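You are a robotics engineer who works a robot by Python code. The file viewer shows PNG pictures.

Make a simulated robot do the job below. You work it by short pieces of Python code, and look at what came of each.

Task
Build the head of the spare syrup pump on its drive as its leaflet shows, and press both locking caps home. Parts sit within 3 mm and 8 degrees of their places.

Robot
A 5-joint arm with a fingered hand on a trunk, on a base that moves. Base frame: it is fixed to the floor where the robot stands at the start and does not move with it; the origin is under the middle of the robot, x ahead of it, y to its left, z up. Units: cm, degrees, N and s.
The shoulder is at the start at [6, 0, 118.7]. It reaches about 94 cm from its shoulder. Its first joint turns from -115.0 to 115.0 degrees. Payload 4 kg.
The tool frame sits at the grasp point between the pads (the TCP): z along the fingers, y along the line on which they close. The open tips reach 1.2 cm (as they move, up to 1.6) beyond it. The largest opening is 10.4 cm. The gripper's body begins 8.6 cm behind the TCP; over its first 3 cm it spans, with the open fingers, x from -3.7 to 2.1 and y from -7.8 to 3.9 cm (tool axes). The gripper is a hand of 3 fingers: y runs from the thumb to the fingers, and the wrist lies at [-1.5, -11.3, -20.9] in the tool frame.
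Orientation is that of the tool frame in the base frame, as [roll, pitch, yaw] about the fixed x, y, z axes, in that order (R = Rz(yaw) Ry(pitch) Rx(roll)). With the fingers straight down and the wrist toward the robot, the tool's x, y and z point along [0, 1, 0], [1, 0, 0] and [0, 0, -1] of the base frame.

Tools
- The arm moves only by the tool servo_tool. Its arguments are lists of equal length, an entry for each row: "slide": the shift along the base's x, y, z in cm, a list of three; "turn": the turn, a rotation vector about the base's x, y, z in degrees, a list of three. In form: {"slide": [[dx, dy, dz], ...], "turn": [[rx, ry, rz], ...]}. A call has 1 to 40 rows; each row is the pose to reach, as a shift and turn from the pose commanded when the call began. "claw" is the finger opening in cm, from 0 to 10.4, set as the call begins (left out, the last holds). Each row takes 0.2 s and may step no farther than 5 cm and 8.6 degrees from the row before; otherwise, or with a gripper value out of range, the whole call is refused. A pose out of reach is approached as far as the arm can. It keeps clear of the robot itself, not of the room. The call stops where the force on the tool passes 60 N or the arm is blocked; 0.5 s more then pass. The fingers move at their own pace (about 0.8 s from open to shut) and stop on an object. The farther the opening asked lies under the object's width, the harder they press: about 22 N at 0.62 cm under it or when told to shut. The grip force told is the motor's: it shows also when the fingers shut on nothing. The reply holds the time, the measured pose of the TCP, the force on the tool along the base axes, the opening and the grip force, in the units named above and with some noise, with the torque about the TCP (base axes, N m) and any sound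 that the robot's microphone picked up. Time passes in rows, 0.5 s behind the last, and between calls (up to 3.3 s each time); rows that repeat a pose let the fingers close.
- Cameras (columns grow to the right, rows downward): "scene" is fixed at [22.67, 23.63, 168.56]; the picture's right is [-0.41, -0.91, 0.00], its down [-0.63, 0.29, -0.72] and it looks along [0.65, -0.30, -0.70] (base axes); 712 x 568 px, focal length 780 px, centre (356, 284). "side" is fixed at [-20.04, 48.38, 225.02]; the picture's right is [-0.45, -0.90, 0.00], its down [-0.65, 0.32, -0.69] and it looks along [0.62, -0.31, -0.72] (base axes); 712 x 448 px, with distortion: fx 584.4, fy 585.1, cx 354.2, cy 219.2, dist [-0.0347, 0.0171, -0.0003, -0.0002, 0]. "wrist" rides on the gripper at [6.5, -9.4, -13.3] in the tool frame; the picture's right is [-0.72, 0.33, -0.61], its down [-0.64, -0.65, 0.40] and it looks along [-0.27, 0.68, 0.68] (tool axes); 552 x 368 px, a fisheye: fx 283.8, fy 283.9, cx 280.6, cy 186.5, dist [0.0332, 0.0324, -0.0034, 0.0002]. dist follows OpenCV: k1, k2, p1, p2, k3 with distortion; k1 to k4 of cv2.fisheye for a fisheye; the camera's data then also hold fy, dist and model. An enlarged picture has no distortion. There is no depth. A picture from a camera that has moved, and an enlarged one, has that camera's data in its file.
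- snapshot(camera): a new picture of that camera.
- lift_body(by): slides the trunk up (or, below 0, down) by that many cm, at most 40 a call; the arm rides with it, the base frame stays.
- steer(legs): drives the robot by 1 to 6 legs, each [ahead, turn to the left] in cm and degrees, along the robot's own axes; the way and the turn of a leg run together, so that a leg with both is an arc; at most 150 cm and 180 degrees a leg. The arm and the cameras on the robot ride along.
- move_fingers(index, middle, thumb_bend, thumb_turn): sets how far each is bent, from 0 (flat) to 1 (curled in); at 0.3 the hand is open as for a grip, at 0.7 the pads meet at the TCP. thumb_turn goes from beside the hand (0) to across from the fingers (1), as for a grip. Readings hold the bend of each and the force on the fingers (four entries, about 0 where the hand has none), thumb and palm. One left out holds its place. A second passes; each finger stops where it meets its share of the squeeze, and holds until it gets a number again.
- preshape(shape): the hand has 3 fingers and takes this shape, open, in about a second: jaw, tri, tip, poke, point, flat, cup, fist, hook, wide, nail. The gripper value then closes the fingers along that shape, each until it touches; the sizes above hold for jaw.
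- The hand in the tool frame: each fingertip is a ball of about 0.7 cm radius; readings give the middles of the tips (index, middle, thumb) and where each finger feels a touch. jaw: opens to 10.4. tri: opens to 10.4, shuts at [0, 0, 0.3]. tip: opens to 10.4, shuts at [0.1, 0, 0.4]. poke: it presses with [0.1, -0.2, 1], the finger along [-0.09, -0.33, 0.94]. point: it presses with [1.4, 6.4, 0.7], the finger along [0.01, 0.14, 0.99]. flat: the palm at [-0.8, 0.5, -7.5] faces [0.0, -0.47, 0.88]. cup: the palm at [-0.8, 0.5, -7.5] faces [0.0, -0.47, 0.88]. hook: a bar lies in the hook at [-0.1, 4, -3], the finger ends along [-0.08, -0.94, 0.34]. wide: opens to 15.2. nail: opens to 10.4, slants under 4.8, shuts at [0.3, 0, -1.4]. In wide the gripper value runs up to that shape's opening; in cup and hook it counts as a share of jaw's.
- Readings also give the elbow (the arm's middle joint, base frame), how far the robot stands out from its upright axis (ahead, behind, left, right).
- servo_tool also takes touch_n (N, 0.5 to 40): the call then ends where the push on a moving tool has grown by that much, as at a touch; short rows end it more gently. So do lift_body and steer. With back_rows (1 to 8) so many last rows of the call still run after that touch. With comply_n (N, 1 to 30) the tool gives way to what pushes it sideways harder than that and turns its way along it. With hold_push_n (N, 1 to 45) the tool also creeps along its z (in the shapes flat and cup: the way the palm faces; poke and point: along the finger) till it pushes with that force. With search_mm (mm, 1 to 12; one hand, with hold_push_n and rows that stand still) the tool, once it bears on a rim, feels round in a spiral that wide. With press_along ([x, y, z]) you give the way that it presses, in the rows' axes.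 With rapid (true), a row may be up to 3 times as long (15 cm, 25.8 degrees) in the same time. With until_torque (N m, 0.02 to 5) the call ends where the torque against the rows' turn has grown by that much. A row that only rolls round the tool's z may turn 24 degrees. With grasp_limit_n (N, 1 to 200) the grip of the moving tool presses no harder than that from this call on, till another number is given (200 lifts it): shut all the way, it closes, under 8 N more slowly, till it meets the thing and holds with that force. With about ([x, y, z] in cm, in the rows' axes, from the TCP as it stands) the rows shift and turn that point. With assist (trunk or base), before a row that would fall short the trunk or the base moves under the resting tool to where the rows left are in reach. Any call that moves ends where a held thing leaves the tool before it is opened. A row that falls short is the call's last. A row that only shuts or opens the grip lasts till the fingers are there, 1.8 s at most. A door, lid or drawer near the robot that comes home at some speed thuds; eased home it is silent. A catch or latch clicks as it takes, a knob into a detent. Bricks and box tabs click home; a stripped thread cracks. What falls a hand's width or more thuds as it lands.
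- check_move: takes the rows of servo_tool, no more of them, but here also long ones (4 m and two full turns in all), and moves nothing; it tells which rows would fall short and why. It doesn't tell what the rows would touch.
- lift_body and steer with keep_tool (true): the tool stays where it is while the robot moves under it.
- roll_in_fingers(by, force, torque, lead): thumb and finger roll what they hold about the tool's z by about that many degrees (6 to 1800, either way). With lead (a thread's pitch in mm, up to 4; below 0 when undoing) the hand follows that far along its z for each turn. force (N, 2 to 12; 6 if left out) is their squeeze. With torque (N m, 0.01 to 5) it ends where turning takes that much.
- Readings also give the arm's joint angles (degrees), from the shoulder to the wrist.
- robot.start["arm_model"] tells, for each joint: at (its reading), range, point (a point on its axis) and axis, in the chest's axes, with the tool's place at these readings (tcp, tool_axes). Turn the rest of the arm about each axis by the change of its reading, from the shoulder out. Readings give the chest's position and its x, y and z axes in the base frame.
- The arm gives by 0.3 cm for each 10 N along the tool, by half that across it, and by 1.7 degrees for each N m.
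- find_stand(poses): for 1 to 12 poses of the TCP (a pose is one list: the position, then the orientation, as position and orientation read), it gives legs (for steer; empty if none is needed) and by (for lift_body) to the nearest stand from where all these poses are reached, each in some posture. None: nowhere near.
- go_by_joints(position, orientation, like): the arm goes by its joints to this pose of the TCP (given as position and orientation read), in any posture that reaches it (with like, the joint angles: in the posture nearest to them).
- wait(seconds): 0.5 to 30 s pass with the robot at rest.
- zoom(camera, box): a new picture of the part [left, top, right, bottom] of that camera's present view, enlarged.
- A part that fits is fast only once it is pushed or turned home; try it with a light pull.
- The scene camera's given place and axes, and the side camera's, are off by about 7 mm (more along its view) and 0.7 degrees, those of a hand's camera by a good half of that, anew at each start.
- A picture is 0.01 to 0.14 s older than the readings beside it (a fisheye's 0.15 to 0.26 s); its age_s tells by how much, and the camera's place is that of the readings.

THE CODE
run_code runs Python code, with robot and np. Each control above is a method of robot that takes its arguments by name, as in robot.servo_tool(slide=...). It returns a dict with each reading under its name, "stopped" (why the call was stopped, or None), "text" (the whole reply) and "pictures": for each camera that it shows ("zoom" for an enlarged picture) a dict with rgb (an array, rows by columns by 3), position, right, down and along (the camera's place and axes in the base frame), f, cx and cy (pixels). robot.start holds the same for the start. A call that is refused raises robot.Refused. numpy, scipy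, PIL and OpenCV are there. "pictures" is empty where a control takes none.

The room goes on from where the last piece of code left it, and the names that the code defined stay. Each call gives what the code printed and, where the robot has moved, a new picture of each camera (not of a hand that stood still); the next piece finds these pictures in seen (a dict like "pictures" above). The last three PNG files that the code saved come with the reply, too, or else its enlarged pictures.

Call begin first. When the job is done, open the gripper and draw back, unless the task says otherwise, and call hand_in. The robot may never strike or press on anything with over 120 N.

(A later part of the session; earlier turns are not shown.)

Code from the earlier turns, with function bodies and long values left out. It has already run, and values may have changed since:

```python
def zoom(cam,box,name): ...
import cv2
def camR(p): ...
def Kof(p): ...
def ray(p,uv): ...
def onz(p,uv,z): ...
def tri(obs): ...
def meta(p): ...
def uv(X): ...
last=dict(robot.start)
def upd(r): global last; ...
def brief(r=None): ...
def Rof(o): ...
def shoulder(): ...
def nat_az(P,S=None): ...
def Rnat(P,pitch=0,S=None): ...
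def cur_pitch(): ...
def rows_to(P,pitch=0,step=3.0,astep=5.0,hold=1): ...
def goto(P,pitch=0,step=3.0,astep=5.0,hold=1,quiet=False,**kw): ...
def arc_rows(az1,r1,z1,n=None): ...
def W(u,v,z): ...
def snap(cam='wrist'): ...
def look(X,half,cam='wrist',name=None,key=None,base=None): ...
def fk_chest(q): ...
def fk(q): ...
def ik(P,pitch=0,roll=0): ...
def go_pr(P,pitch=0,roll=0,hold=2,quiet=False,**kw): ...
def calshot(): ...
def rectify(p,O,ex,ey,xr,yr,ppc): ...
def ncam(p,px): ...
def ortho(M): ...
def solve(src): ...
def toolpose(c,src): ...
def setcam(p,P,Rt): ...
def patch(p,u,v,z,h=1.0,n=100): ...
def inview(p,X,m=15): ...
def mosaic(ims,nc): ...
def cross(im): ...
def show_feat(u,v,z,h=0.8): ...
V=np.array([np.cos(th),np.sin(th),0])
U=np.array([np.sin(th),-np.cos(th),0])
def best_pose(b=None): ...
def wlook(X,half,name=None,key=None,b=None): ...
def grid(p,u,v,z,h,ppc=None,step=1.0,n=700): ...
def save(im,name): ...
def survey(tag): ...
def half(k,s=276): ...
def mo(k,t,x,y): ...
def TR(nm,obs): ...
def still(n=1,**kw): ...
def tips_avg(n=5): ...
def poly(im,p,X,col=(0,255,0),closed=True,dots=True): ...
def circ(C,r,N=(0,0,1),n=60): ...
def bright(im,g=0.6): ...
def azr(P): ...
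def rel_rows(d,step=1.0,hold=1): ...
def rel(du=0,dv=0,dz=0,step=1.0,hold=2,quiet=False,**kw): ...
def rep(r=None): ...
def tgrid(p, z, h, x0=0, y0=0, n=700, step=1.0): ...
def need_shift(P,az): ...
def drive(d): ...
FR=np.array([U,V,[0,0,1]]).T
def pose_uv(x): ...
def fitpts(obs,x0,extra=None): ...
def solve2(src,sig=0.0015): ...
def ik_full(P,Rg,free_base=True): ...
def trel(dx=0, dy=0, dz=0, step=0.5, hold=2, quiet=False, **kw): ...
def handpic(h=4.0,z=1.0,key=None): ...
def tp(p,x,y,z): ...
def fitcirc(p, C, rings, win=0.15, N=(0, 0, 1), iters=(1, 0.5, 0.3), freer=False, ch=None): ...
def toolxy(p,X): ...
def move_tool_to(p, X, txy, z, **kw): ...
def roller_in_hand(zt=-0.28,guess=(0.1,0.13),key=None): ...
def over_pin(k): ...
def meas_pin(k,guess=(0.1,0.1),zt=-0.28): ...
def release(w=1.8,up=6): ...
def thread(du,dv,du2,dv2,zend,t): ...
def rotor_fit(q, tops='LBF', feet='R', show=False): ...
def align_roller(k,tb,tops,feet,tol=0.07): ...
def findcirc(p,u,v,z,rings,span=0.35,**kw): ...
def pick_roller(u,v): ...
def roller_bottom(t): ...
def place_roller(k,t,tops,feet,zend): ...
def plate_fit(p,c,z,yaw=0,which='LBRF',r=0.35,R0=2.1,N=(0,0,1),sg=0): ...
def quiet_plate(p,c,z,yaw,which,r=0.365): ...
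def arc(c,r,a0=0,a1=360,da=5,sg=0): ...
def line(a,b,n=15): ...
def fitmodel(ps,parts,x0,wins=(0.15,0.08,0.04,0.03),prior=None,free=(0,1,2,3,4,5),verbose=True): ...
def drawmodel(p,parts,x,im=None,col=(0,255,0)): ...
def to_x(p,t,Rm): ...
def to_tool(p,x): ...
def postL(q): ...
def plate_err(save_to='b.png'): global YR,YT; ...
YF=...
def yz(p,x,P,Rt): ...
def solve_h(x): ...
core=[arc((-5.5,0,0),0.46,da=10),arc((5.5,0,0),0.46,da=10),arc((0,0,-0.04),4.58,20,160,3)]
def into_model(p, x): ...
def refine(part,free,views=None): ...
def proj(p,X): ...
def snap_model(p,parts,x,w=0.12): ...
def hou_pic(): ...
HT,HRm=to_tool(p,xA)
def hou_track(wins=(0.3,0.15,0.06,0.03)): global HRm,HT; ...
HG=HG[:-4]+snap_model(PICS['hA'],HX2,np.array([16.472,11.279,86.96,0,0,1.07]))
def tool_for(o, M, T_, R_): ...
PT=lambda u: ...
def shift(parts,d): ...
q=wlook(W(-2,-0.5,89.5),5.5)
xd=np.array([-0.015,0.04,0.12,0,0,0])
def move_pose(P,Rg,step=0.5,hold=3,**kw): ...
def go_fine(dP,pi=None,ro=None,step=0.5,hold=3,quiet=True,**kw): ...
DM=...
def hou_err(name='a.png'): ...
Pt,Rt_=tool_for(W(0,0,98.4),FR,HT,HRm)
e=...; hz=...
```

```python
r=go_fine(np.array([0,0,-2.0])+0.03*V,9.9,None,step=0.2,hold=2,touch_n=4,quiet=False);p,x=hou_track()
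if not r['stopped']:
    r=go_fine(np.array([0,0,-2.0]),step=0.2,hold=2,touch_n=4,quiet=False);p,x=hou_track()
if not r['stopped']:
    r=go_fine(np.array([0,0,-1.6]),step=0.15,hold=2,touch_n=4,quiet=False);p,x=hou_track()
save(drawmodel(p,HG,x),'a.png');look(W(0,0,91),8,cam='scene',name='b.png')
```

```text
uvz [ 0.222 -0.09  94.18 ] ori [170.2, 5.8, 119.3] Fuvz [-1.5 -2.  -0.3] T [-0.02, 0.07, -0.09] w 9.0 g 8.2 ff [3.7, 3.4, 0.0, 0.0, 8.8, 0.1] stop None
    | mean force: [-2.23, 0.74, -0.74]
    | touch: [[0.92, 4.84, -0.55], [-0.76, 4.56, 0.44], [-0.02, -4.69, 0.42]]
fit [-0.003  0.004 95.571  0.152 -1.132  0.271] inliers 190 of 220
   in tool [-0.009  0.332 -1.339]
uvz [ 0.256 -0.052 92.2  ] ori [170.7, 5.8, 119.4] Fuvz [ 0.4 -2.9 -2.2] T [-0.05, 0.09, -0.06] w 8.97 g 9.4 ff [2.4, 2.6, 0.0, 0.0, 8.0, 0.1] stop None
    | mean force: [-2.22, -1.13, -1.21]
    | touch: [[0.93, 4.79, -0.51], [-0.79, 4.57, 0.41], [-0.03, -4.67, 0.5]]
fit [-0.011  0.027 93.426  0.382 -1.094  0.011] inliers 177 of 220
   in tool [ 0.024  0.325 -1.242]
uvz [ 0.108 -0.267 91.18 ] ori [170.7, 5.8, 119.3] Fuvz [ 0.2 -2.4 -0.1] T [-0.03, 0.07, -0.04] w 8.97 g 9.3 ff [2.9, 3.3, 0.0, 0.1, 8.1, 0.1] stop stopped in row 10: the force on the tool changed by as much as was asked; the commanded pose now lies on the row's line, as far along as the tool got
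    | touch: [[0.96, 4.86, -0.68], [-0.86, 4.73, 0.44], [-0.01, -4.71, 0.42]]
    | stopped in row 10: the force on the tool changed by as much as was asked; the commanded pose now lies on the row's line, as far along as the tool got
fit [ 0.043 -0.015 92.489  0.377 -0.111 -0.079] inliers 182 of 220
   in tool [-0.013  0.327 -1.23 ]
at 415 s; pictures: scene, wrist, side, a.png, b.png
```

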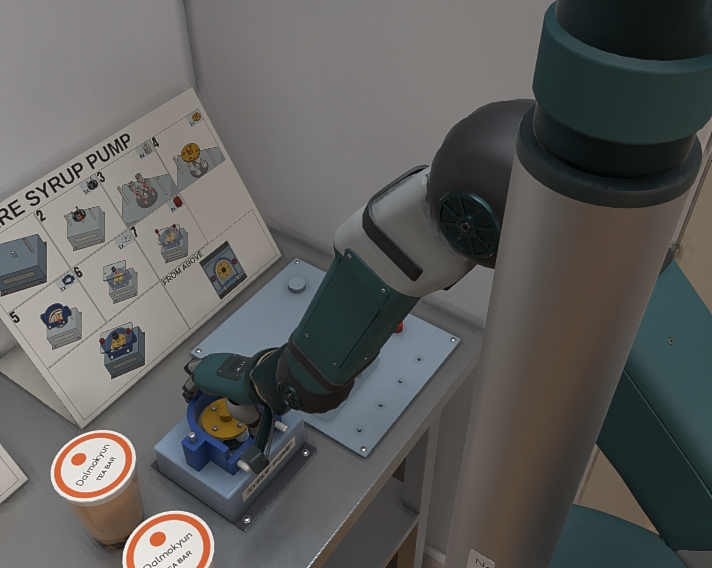

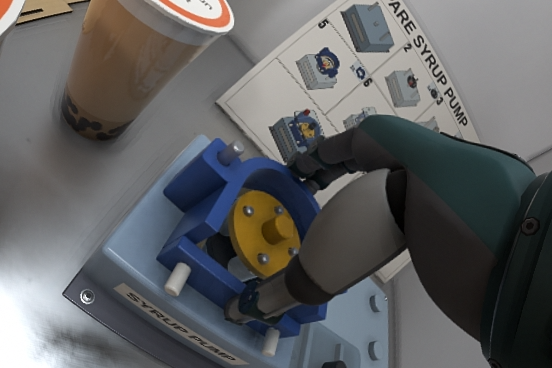

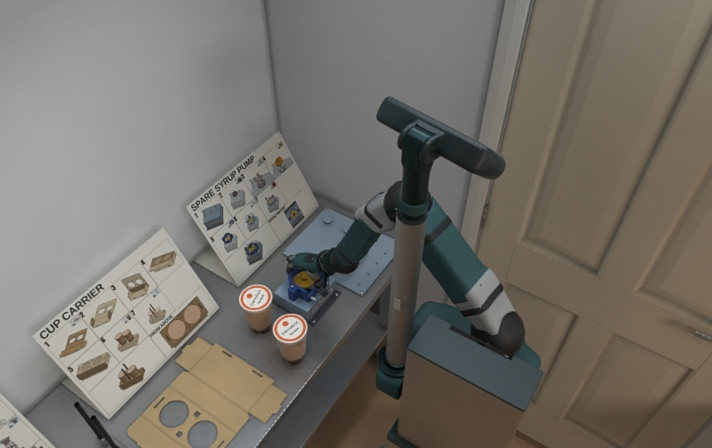

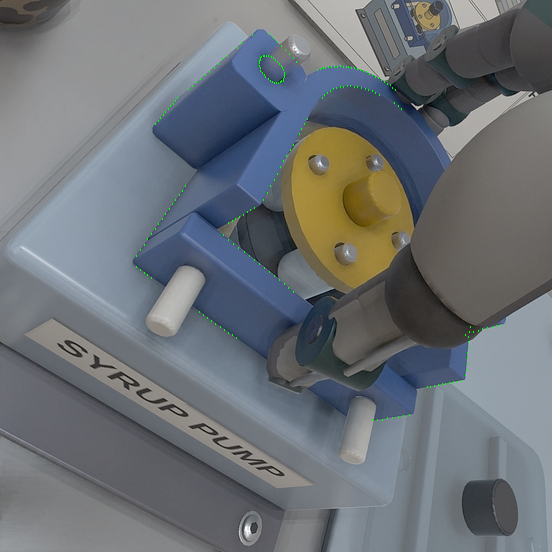

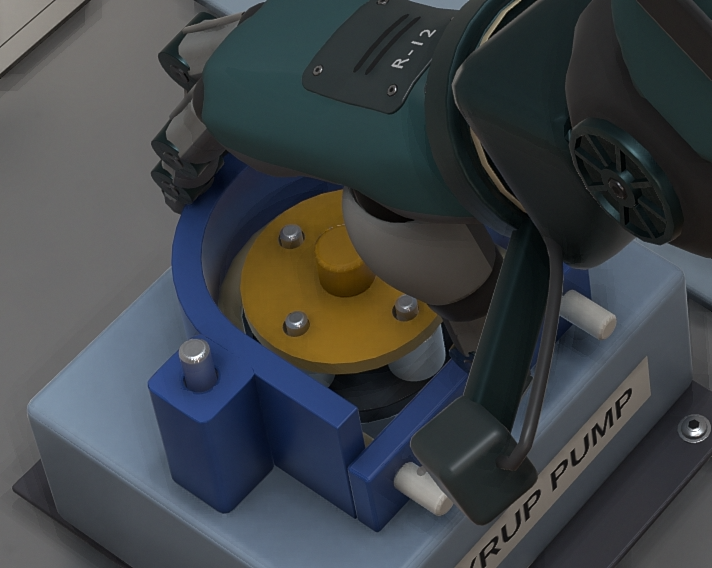

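```python
still(4,claw=10.4);rep()
trel(0,0,-3,step=0.6,hold=0,touch_n=5);go_pr(W(1,0,99),5,-4,hold=0,quiet=True);go_pr(W(3,1,101),0,0,hold=3,quiet=True)
q=wlook(W(0,-0.5,90.5),8,None,'s9')
HB=core[2:]+[arc((0,0,0),3.82,10,170,3),line((-4.58,-1.4,0),(-4.58,-3.8,0)),line((-3.81,-0.2,0),(-3.81,-3.8,0)),line((3.81,-0.2,0),(3.81,-3.8,0)),line((-4.3,-4.72,-1.93),(4,-4.72,-1.93),25),line((-6.55,-0.7,0),(-6.55,0.7,0)),line((-6.2,1.06,0),(-5,1.06,0)),line((6.55,-0.7,0),(6.55,0.7,0))]
x=fitmodel(q,HB,[0,0,92.4,0,0,0]);q2=wlook(W(0,0,91),4);xy=fitmodel(q2,YF,[0,0,90.85,0,0,0])
save(drawmodel(q,HB,x),'a.png');look(W(0,0,91),8,cam='scene',name='b.png')
```

```text
uvz [-0.013 -0.116 91.1  ] ori [170.4, 5.9, 119.6] Fuvz [-0.2  0.2  0.5] T [-0.02, 0.04, 0.02] w 9.53 g 0.1 ff [0.0, 0.0, 0.0, 0.0, 0.0, 0.1] stop None
    | mean force: [0.1, -0.34, 0.26]
uvz [-0.038 -0.679 94.09 ] ori [170.4, 5.8, 119.6] Fuvz [0.6 0.6 0.8] T [-0.02, 0.02, 0.02] w 9.53 g 0.0 ff [0.1, 0.1, 0.1, 0.1, 0.0, 0.0] stop None
fit [-0.005 -0.072 92.421  0.526  0.613 -0.525] inliers 147 of 216
fit [-0.011  0.008 90.855  0.06  -0.043 -0.206] inliers 228 of 237
at 422 s; pictures: scene, wrist, side, a.png, b.png
```

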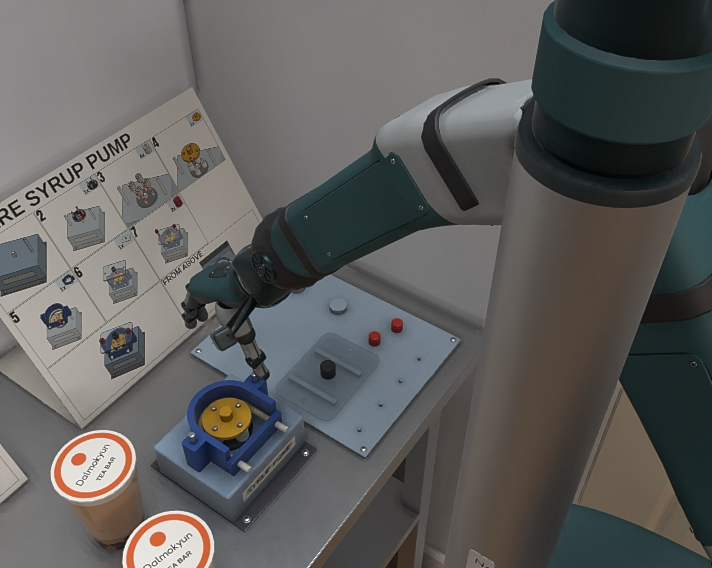

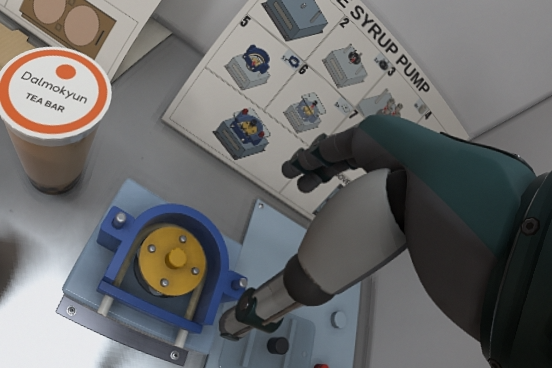

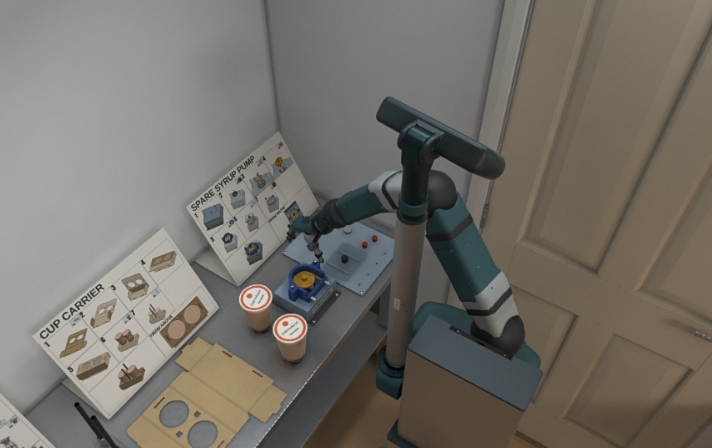

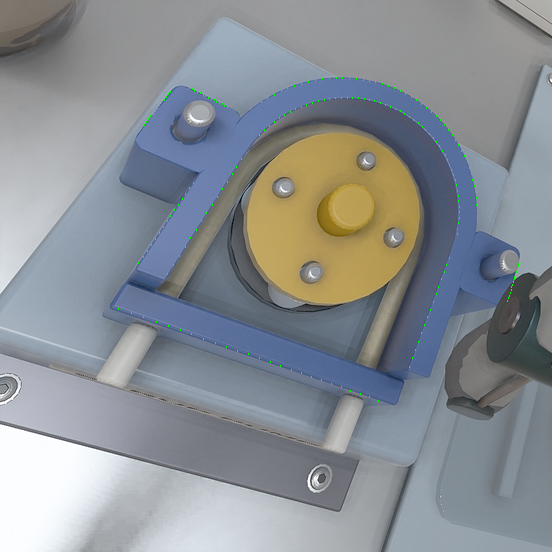

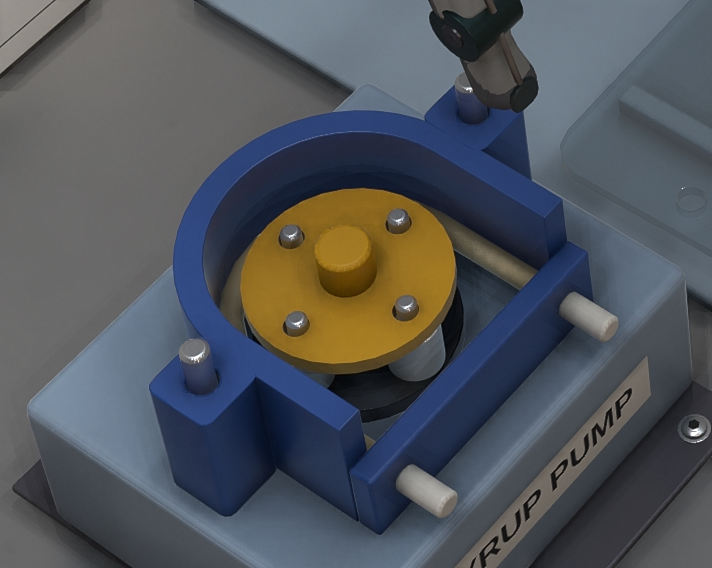

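```python
drive(12)
upd(robot.preshape(shape='tip'))
go_pr(W(23,5,99),hold=3,quiet=True,claw=3.2);pa=wlook(W(17.1,-2.45,84),8,'a.png','cv1');ka=wlook(W(17.1,-2.45,85),2.5)
go_pr(W(17.1,-2.5,93),hold=3,quiet=True);pb=wlook(W(17.1,-2.45,84),8,'b.png','cv2');kb=wlook(W(17.1,-2.45,85),2.5)
def stretch(im):
    f=im.astype(float);lo,hi=np.percentile(f[f>0],[2,98]);return np.clip((f-lo)/(hi-lo)*255,0,255).astype(np.uint8)
save(np.hstack([grid(pa,17.1,-2.45,83.9,7.5,n=700),grid(pb,17.1,-2.45,83.9,7.5,n=700)]),'c.png')
```

```text
uvz [ 15.349   1.22  100.95 ] ori [179.9, 0.1, 110.8] Fuvz [-0.3  0.6  0.1] T [0.01, -0.02, -0.01] w 9.53 g 0.1 ff [0.0, 0.1, 0.0, 0.0, 0.0, 0.0] stop None
base [31.68, -15.53, -59.1] shoulder [  7.368 -57.182 118.61 ]
at 432 s; pictures: scene, wrist, side, a.png, b.png, c.png
```

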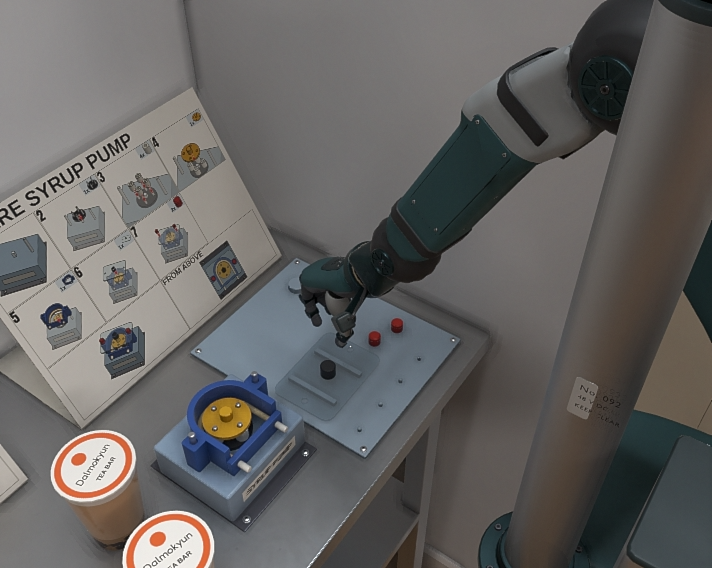

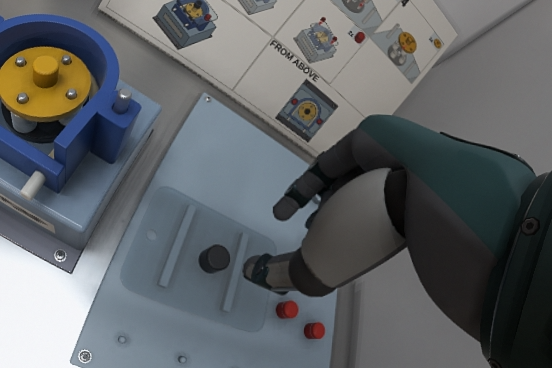

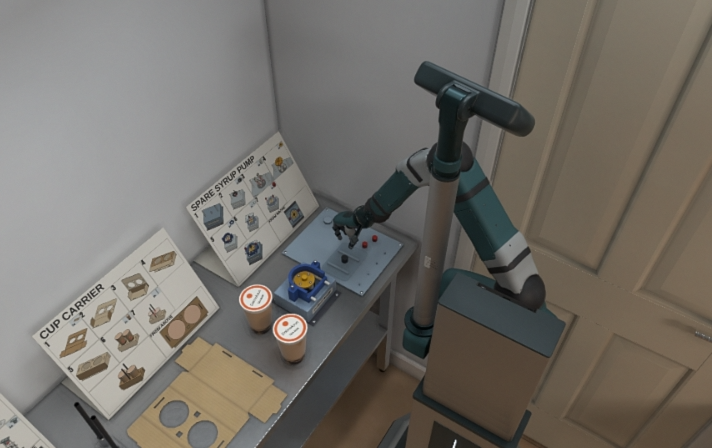

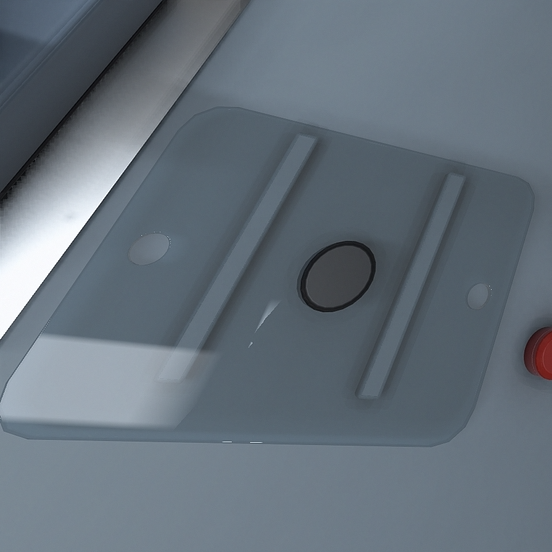

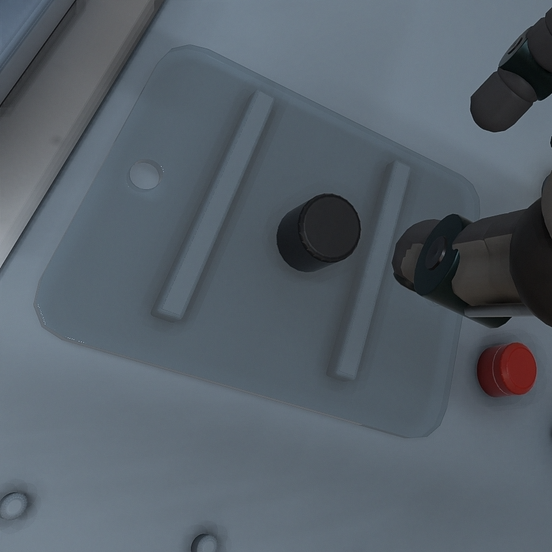

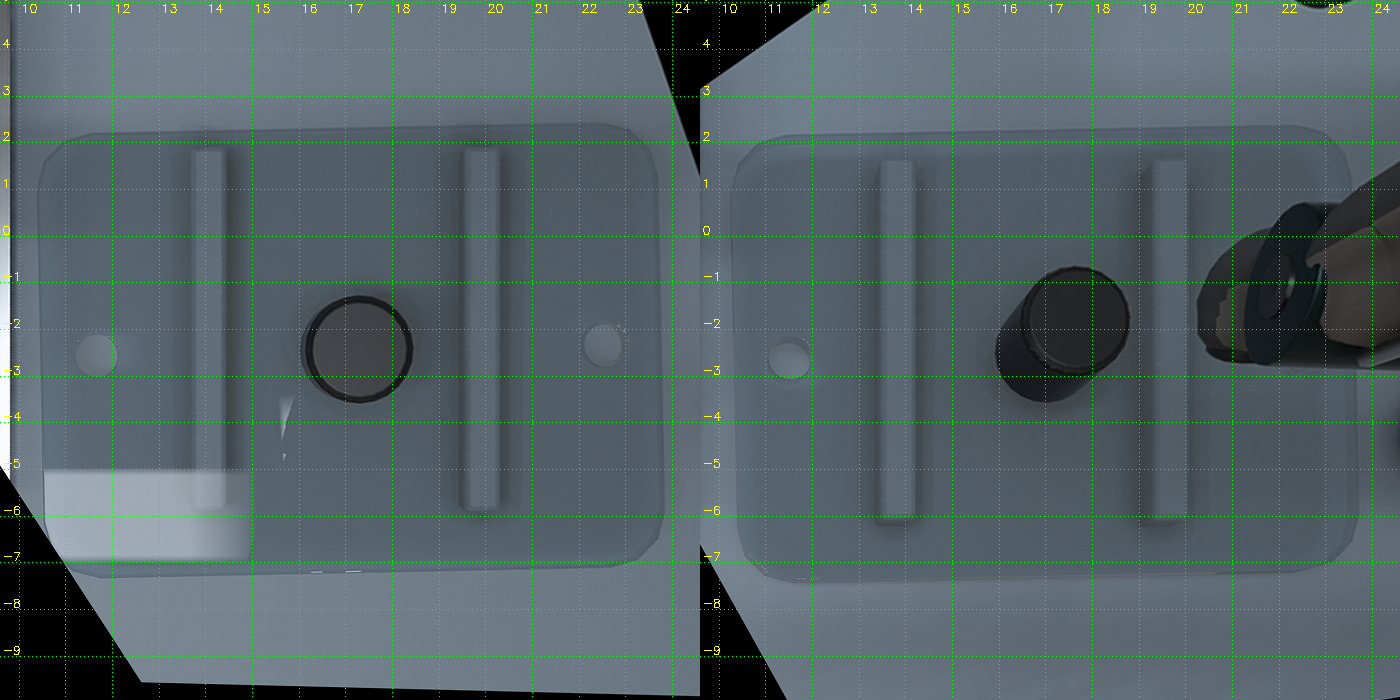

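```python
C,sc,n,m=fitcirc(ka,W(17.1,-2.45,85.45),[(1.07,1,-60,120)],win=0.15,freer=True);print('top',uv(C),1.07*sc,n,m)
C,sc,n,m=fitcirc(kb,W(17.1,-2.45,85.45),[(1.07,1,-30,130)],win=0.15,freer=True);print('top',uv(C),1.07*sc,n,m)
C,sc,n,m=fitcirc(kb,W(17.1,-2.45,83.72),[(1.07,1,160,310)],win=0.15,freer=True);print('base',uv(C),1.07*sc,n,m)
KM=[arc((0,0,1.72),1.07,-20,130,5),arc((0,0,0),1.07,160,300,5)]
Cc=W(17.1,-2.46,83.72)
move_tool_to(pb,Cc,(0,0),87.5,step=1,hold=0,quiet=True);r=rel(0,0,-2.3,step=0.3,touch_n=3.5)
for i in range(3):
    p=handpic(3.5,1.0);x=fitmodel(p,KM[:1]+[arc((0,0,0),1.07,160,225,5)],[17.1,-2.46,83.72,0,0,0],wins=(0.25,0.12,0.06,0.03),free=(0,1));t=toolxy(p,W(*x[:3]));print(t)
    if (np.hypot(t[0],t[1]+0.03)<0.08 and abs(t[2]-1.35)<0.1) or i==2: break
    move_tool_to(p,W(*x[:3]),(0,-0.03),85.07,hold=3,quiet=True)
save(drawmodel(p,KM,x),'a.png')
pr=wlook(W(15,-2.46,83.7),7.5,None,'cv3');save(stretch(pr['rgb']),'b.png')
ph=wlook(W(11.6,-2.58,83.6),1.3);save(np.hstack([stretch(ph['rgb'][:500,:500]),stretch(grid(ph,11.6,-2.58,83.72,0.9,n=500,step=0.25))]),'c.png')
```

```text
top [17.136 -2.455 85.45 ] 1.0897603815725483 36 36
top [17.036 -2.455 85.45 ] 1.0915879143330576 32 32
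base [17.083 -2.409 83.72 ] 1.0983949827939703 30 30
uvz [17.011 -2.413 85.24 ] ori [179.8, -0.1, 108.6] Fuvz [ 0.1 -0.9  0. ] T [-0.03, -0.03, -0.02] w 3.21 g 0.1 ff [0.0, 0.0, 0.1, 0.1, 0.0, 0.0] stop None
    | mean force: [0.03, -0.27, 0.27]
fit [17.088 -2.427 83.72   0.     0.     0.   ] inliers 43 of 43
[-0.106 -0.034  1.46 ]
fit [17.046 -2.521 83.72   0.     0.     0.   ] inliers 39 of 43
[-0.013 -0.086  1.25 ]
fit [17.147 -2.378 83.72   0.     0.     0.   ] inliers 42 of 43
[-0.066 -0.022  1.44 ]
at 438 s; pictures: scene, wrist, side, a.png, b.png, c.png
```

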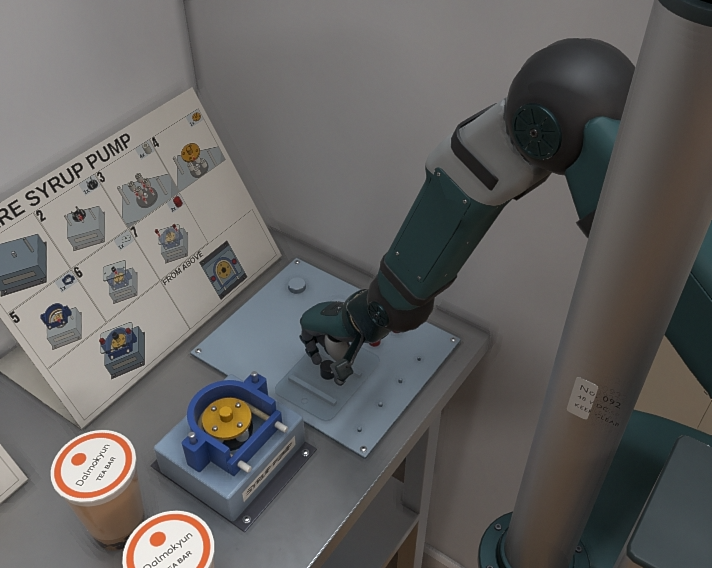

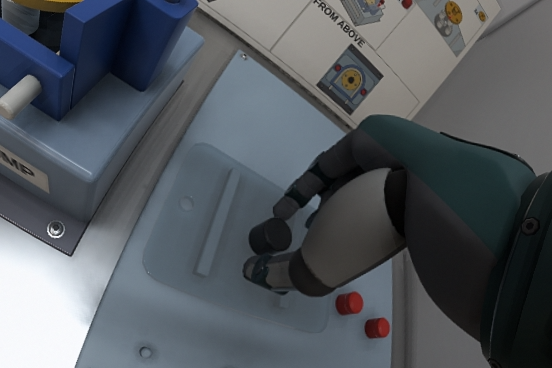

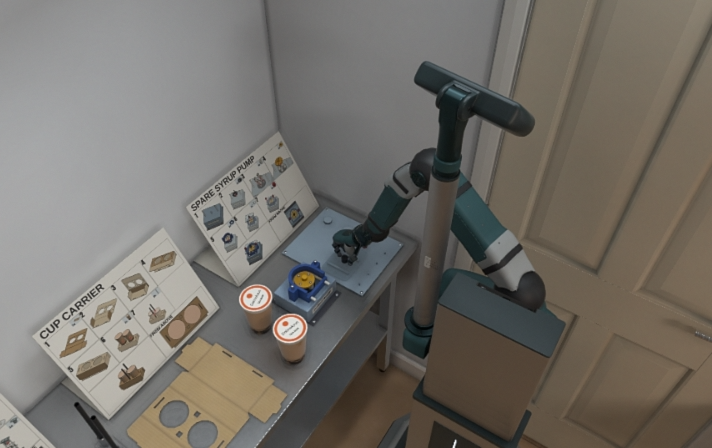

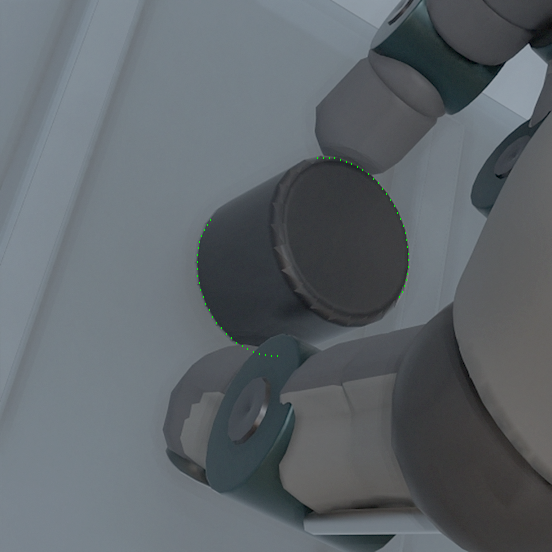

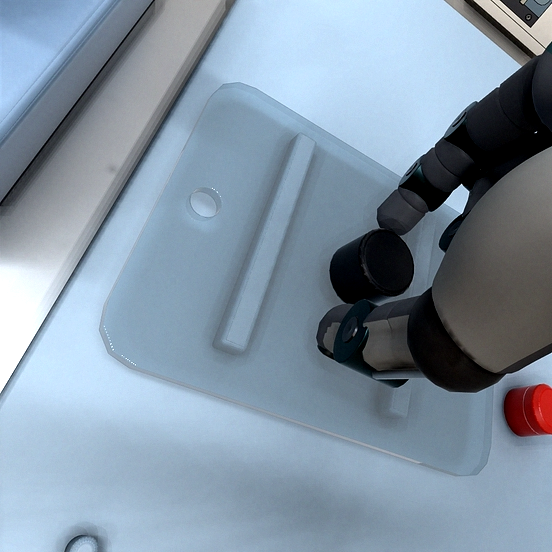

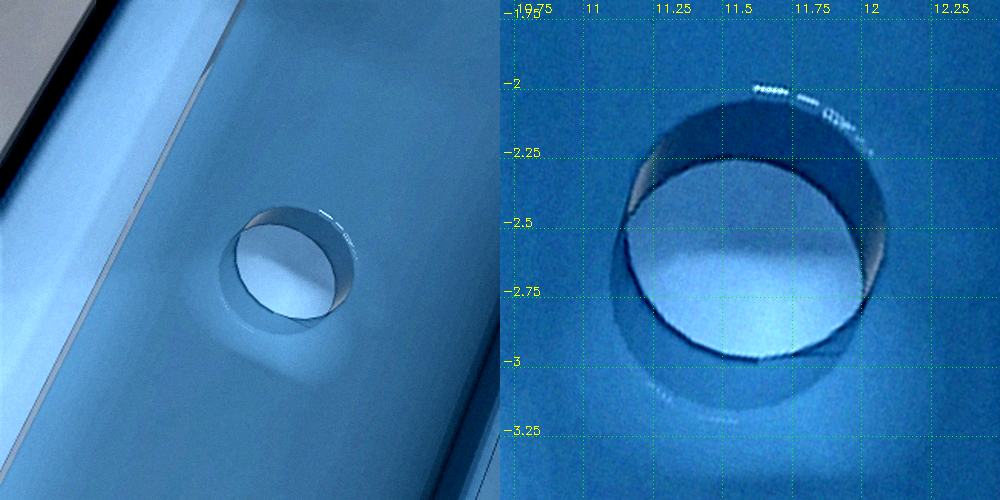

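```python
CM=[arc((0,0,1.72),1.08,-20,130,5),arc((0,0,0),1.08,160,215,5),arc((-5.5,0,0),0.46,190,325,7),arc((-5.5,0,-0.36),0.46,5,150,7),arc((-5.5,0,0),0.46,20,150,10)]
def boost(p,k=2.5):
    q=dict(p);f=p['rgb'].astype(float);q['rgb']=np.clip(f*k,0,None);return q
def cov_pic():
    P,Rt=best_pose();return wlook(P+Rt@np.array([2.6,-0.4,1.2]),4.4)
p=cov_pic();xc=np.array([17.147,-2.378,83.72,0,0,1.25]);x=fitmodel(boost(p),CM,xc,wins=(0.08,0.04,0.03),free=(0,1,5));CM=snap_model(p,CM,x,w=0.06);i0=drawmodel(p,CM,x);CT_,CR_=to_tool(p,x)
def cov_track(wins=(0.25,0.12,0.06,0.03)):
    global CT_,CR_
    p=cov_pic();x0=to_x(p,CT_,CR_);x=fitmodel(boost(p),CM,x0,wins=wins,prior=(x0,[.2,.2,.1,2,2,4]));CT_,CR_=to_tool(p,x);print('   in tool',CT_);return p,x
r=still(6,claw=0,grasp_limit_n=6);rep();print(r['fingertips']);p,x=cov_track()
rel(0,0,0.5,step=0.2);p,x=cov_track()
upd(robot.wait(seconds=3));rep();p,x=cov_track()
save(np.hstack([i0,drawmodel(p,CM,x)]),'a.png')
```

```text
fit [17.124 -2.386 83.72   0.     0.     1.226] inliers 79 of 95
   part 30 30 0.0;   part 11 11 0.02;   part 20 20 0.001;   part 21 21 0.01;   part 13 13 -0.008;
uvz [17.102 -2.396 85.19 ] ori [179.8, 0.0, 108.6] Fuvz [-0.3 -0.1  0.1] T [0.01, -0.02, -0.02] w 1.34 g 6.1 ff [6.3, 0.1, 0.0, 0.1, 6.3, 0.0] stop None
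    | mean force: [0.03, -0.14, 0.12]
    | touch: [[0.0, 1.09, 0.41], -, [-0.04, -1.0, 0.36]]
[[-0.01, 1.61, 0.47], [-0.78, -0.27, -5.75], [-0.04, -1.59, 0.29]]
fit [17.139 -2.364 83.755 -0.418  0.295  1.086] inliers 98 of 95
   in tool [-0.057  0.027  1.442]
uvz [16.978 -2.51  85.5  ] ori [179.8, -0.1, 108.6] Fuvz [ 0.4 -0.5 -0.3] T [-0.01, -0.01, 0.04] w 1.34 g 5.7 ff [6.3, 0.1, 0.0, 0.0, 6.2, 0.1] stop None
    | mean force: [0.52, -0.19, -0.59]
    | touch: [[-0.04, 1.08, 0.43], -, [0.02, -0.97, 0.29]]
fit [17.062 -2.448 84.121 -0.597  0.179  1.107] inliers 97 of 95
   in tool [-0.059  0.029  1.442]
uvz [17.011 -2.552 85.63 ] ori [179.8, 0.0, 108.6] Fuvz [-0.4  0.5 -1.2] T [-0.03, -0.01, 0.0] w 1.34 g 6.1 ff [6.3, 0.0, 0.0, 0.0, 6.2, 0.0] stop None
    | mean force: [0.01, 0.2, -0.74]
    | touch: [[0.0, 1.05, 0.4], -, [-0.05, -0.98, 0.23]]
fit [17.097 -2.459 84.183 -0.775  0.467  1.159] inliers 98 of 95
   in tool [-0.054  0.016  1.432]
at 444 s; pictures: scene, wrist, side, a.png
```

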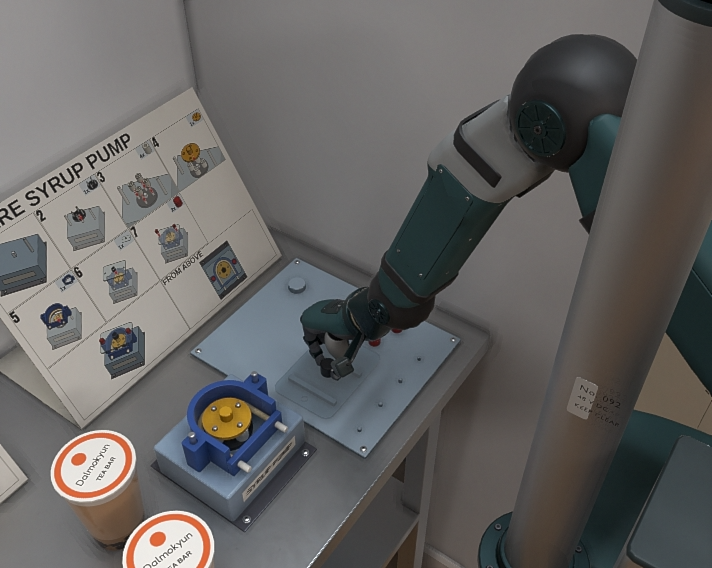

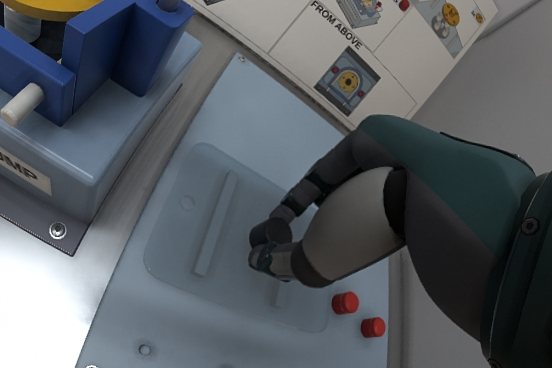

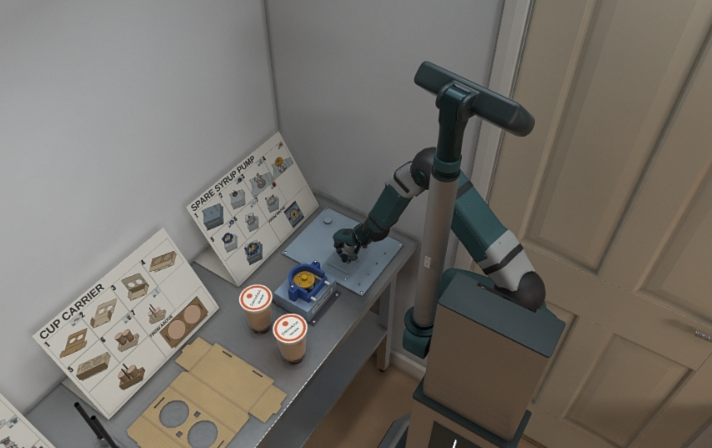

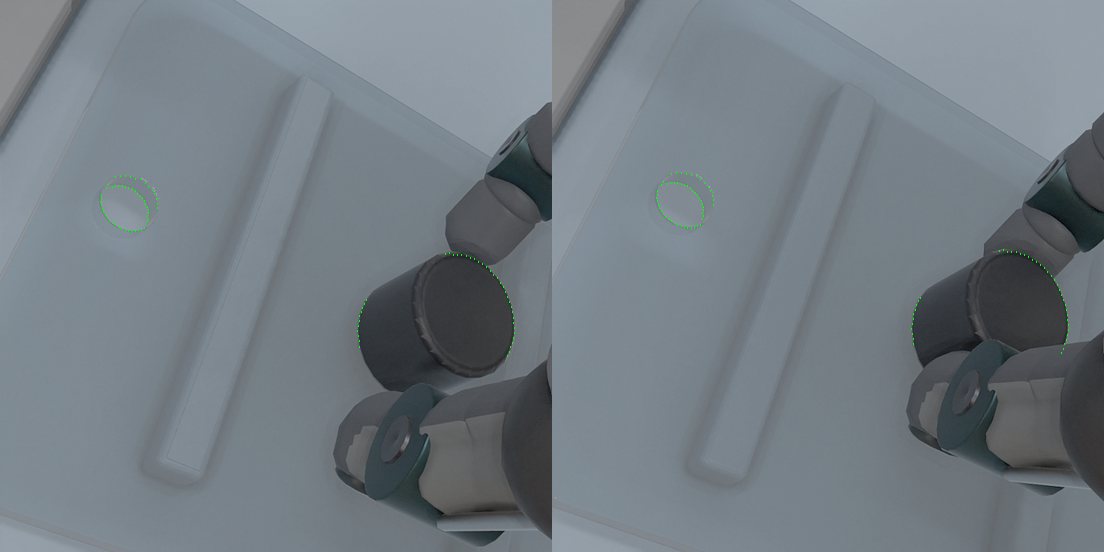

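```python
rel(0,0,13,step=1.5,hold=1);p,x=cov_track()
az_need=azr(p['P'])+x[5];d=need_shift(W(0,0,95),az_need);print(az_need,d)
drive(d);print(azr(W(0,0,95)))
go_pr(W(0,0,98.5),hold=1,quiet=True);go_pr(W(0,0,96.3),hold=3,step=1,quiet=True);rep();p,x=cov_track()
save(drawmodel(p,CM,x),'a.png');look(W(0,0,93),8,cam='scene',name='b.png')
```

```text
uvz [17.02  -2.198 98.69 ] ori [179.8, -0.1, 108.6] Fuvz [ 0.2 -0.5 -0.2] T [-0.02, -0.03, 0.0] w 1.34 g 6.1 ff [6.2, 0.1, 0.0, 0.0, 6.2, 0.0] stop None
    | touch: [[-0.02, 1.07, 0.34], -, [0.0, -0.96, 0.31]]
fit [17.071 -2.143 97.181 -0.823  0.506  1.174] inliers 94 of 95
   in tool [-0.056  0.03   1.448]
12.648814511666618 -18.721279865113736
uvz [-2.436 -2.421 98.83 ] ori [179.8, -0.1, 108.6] Fuvz [-0.5 -0.7 -1.2] T [-0.01, -0.01, -0.01] w 1.41 g 6.0 ff [6.7, 0.1, 0.0, 0.1, 6.6, 0.0] stop None
    | touch: [[0.06, 1.15, 0.42], -, [-0.08, -1.17, 0.3]]
base [21.99, 1.21, -58.9] shoulder [-11.875 -57.658 118.71 ]
13.098166335427635
uvz [ 0.005  0.174 96.16 ] ori [179.9, 0.1, 106.9] Fuvz [-0.2  0.5 -1.5] T [0.0, 0.0, 0.01] w 1.83 g 5.6 ff [6.3, 0.1, 0.0, 0.1, 6.2, 0.1] stop None
    | mean force: [0.02, -0.41, -0.94]
    | touch: [[0.01, 1.12, 0.38], -, [0.14, -1.09, 0.31]]
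fit [ 0.022  0.066 94.927  0.887  2.526  0.366] inliers 92 of 95
   in tool [0.05  0.026 1.352]
at 452 s; pictures: scene, wrist, side, a.png, b.png
```

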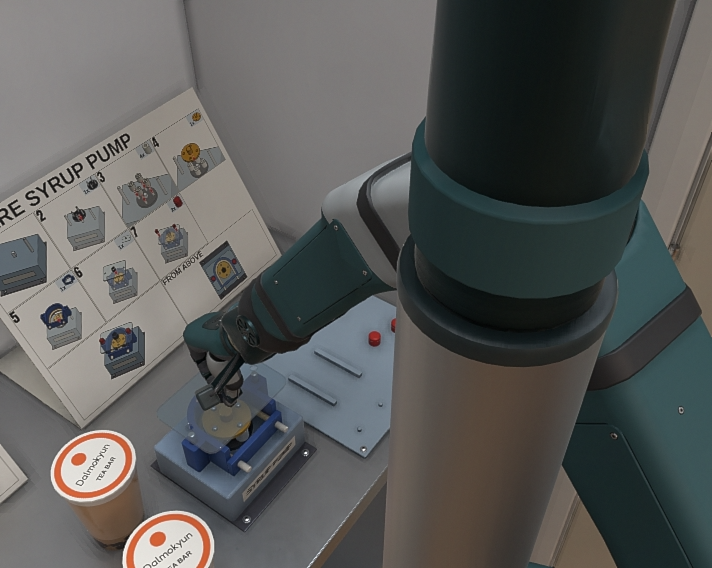

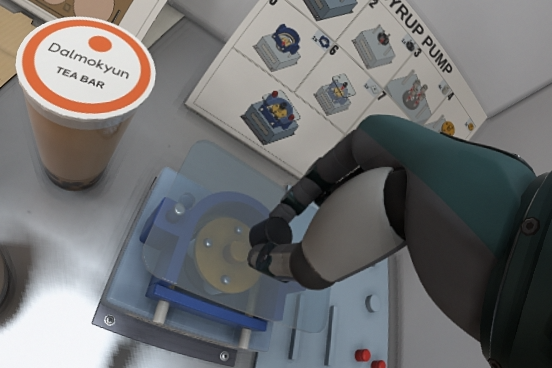

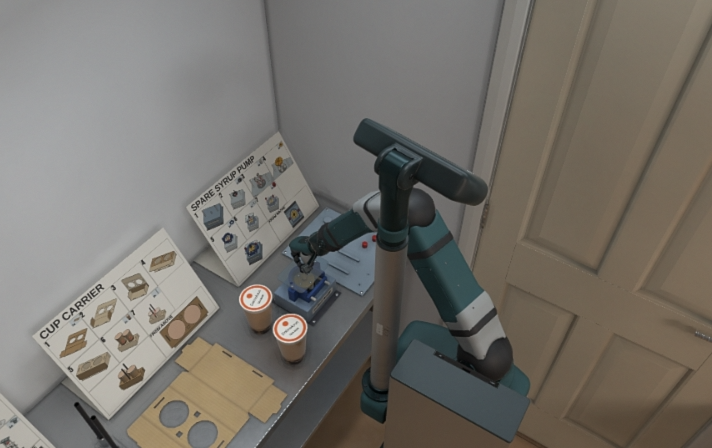

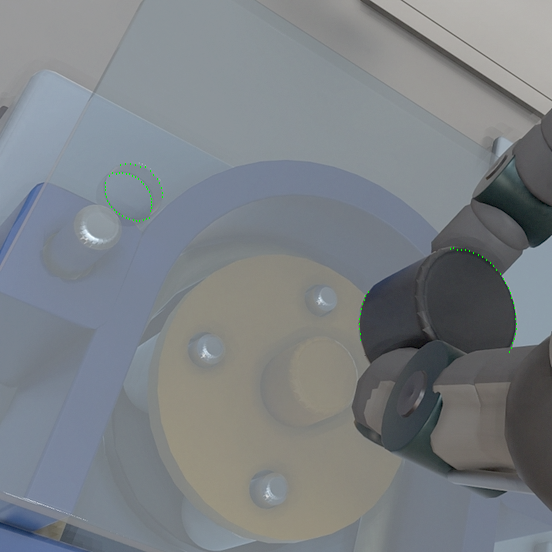

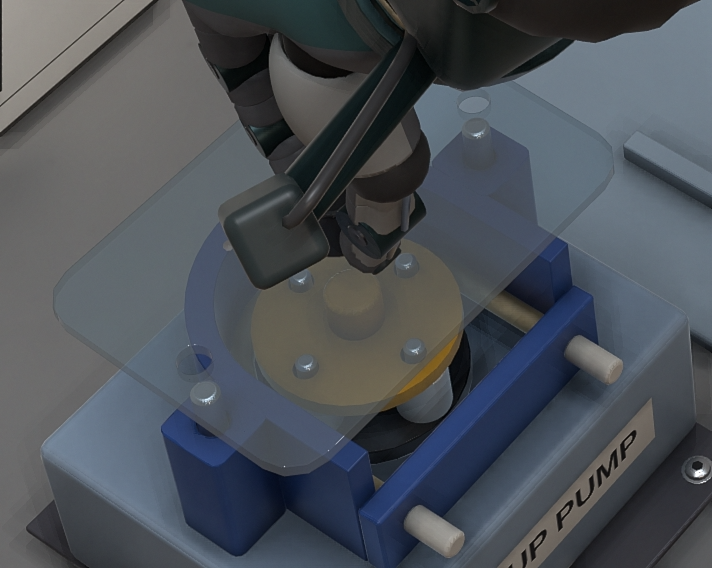

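```python
DM2=PT(-5.5)+shift([arc((0,0,0),2.94,70,280,3)],(-0.03,-0.015,90.8))
def cov_err():
    p,x=cov_track();xd=fitmodel(boost(p),DM2,[0,0,0.05,0,0,0],wins=(0.2,0.12,0.06,0.03),free=(0,1,2),prior=([0,0,0.05,0,0,0],[.2,.2,.05,1,1,1]))
    o,M=pose_uv(x);hl=uv(o+M@[-5.5,0,-0.36])-xd[:3];hr=uv(o+M@[5.5,0,-0.36])-xd[:3]
    print('  hole bottoms rel posts L',hl-[-5.5,0,93.75],'R',hr-[5.5,0,93.75],'tilt',x[3:5])
    sl=look(W(-5.3,0.3,93.9),1.6,cam='scene')['rgb'];sr=look(W(5.7,0.3,93.9),1.6,cam='scene')['rgb']
    f=lambda im:cv2.resize(stretch(im)[:,72:640],(552,552),interpolation=cv2.INTER_AREA)
    save(np.hstack([drawmodel(p,DM2,xd,drawmodel(p,CM,x),(255,0,0)),f(sl),f(sr)]),'a.png');return -(hl+hr)[:2]/2,min(hl[2],hr[2])-93.75,x
e,hz,x=cov_err()
rel(e[0],e[1],-(hz-0.25),step=0.2,hold=3,quiet=True);e,hz,x=cov_err()
for i in range(2):
    if np.hypot(*e)<0.07: break
    rel(e[0]*0.8,e[1]*0.8,0,hold=3,quiet=True);e,hz,x=cov_err()
```

```text
fit [ 0.022  0.068 94.924  0.951  2.524  0.356] inliers 92 of 95
   in tool [0.051 0.028 1.355]
fit [ 0.02  -0.019  0.092  0.     0.     0.   ] inliers 97 of 100
  hole bottoms rel posts L [-0.009  0.057  0.964] R [-0.019  0.13   0.48 ] tilt [0.951 2.524]
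fit [-0.063 -0.046 94.657 -1.026  1.991  0.071] inliers 95 of 95
   in tool [ 0.004 -0.007  1.383]
fit [-0.031 -0.095  0.149  0.     0.     0.   ] inliers 104 of 100
  hole bottoms rel posts L [-0.041  0.038  0.59 ] R [-0.047  0.048  0.208] tilt [-1.026  1.991]
at 453 s; pictures: scene, wrist, side, a.png
```

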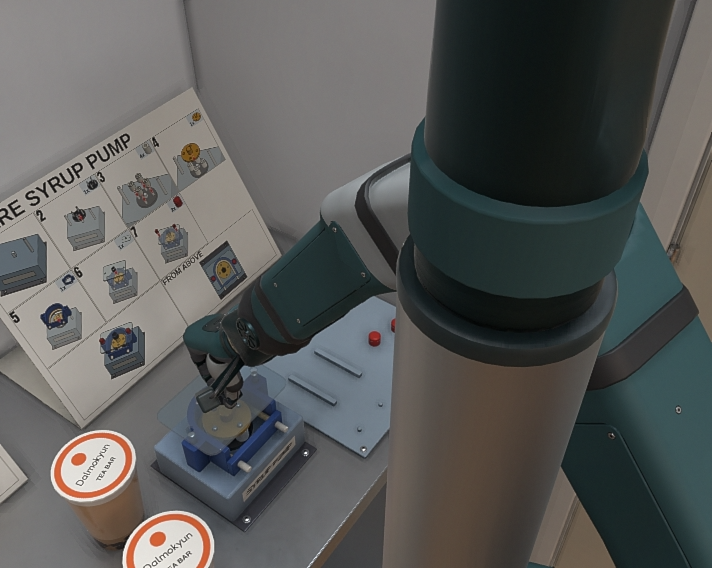

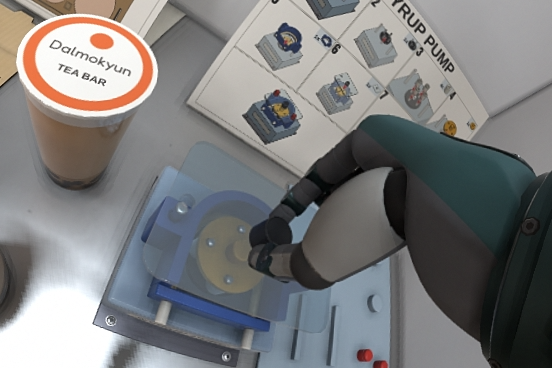

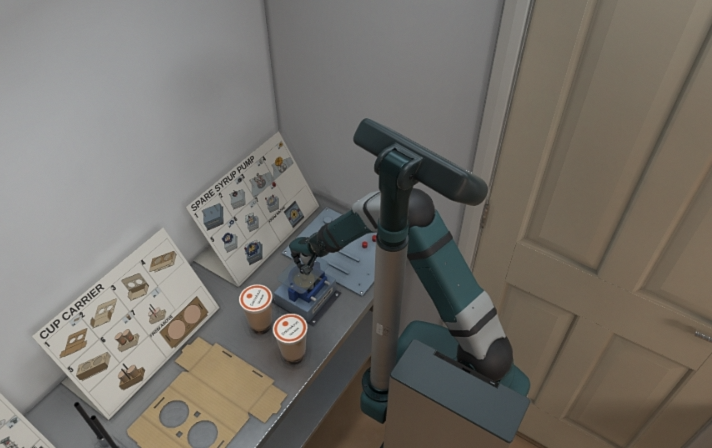

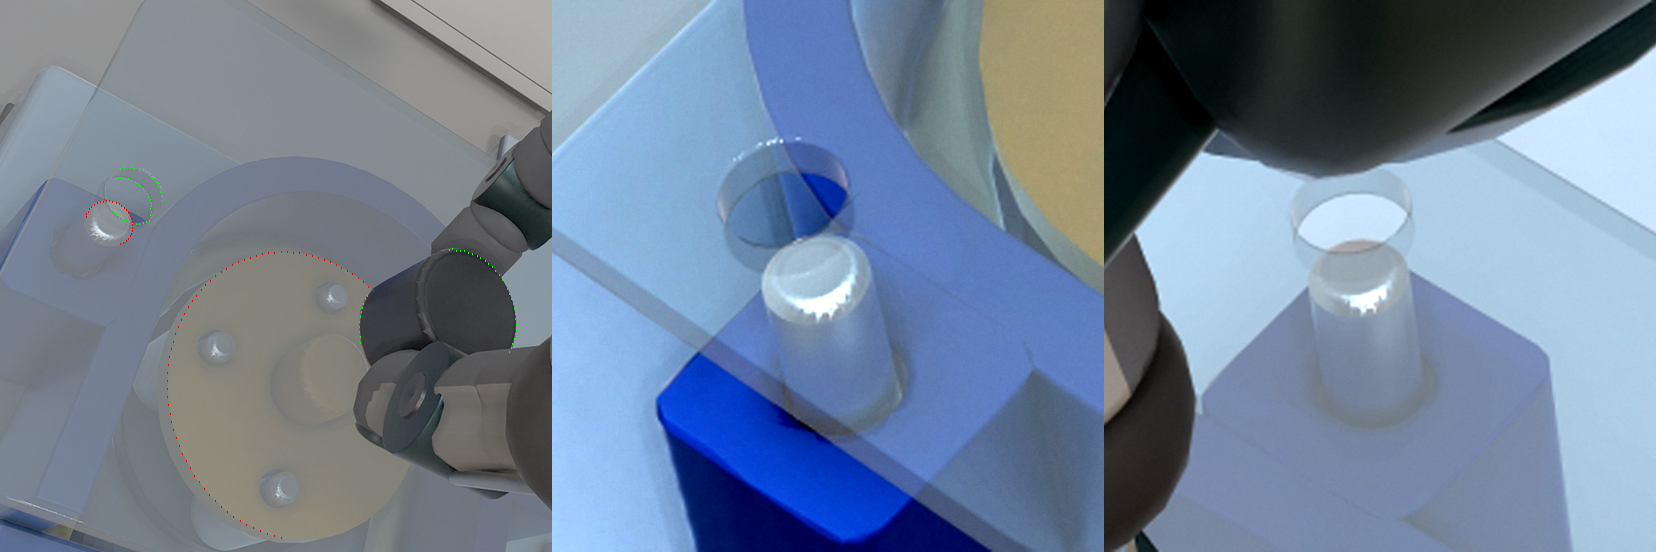

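```python
r=rel(0.04,-0.05,-0.95,step=0.08,touch_n=3);e,hz,x=cov_err()
```

```text
uvz [-0.059  0.004 95.09 ] ori [179.9, 0.0, 107.0] Fuvz [ 0.3 -0.7 -0.9] T [-0.01, -0.01, -0.02] w 1.67 g 6.2 ff [5.8, 0.0, 0.1, 0.0, 5.9, 0.0] stop None
    | mean force: [0.22, 0.14, -0.63]
    | touch: [[0.01, 1.07, 0.37], -, [-0.01, -1.1, 0.33]]
fit [ 0.041 -0.088 93.665 -2.99   0.455 -2.019] inliers 75 of 95
   in tool [-0.03  -0.029  1.386]
fit [-0.001 -0.052  0.061  0.     0.     0.   ] inliers 96 of 100
  hole bottoms rel posts L [ 0.043  0.14  -0.467] R [ 0.036 -0.25  -0.544] tilt [-2.99   0.455]
at 456 s; pictures: scene, wrist, side, a.png
```

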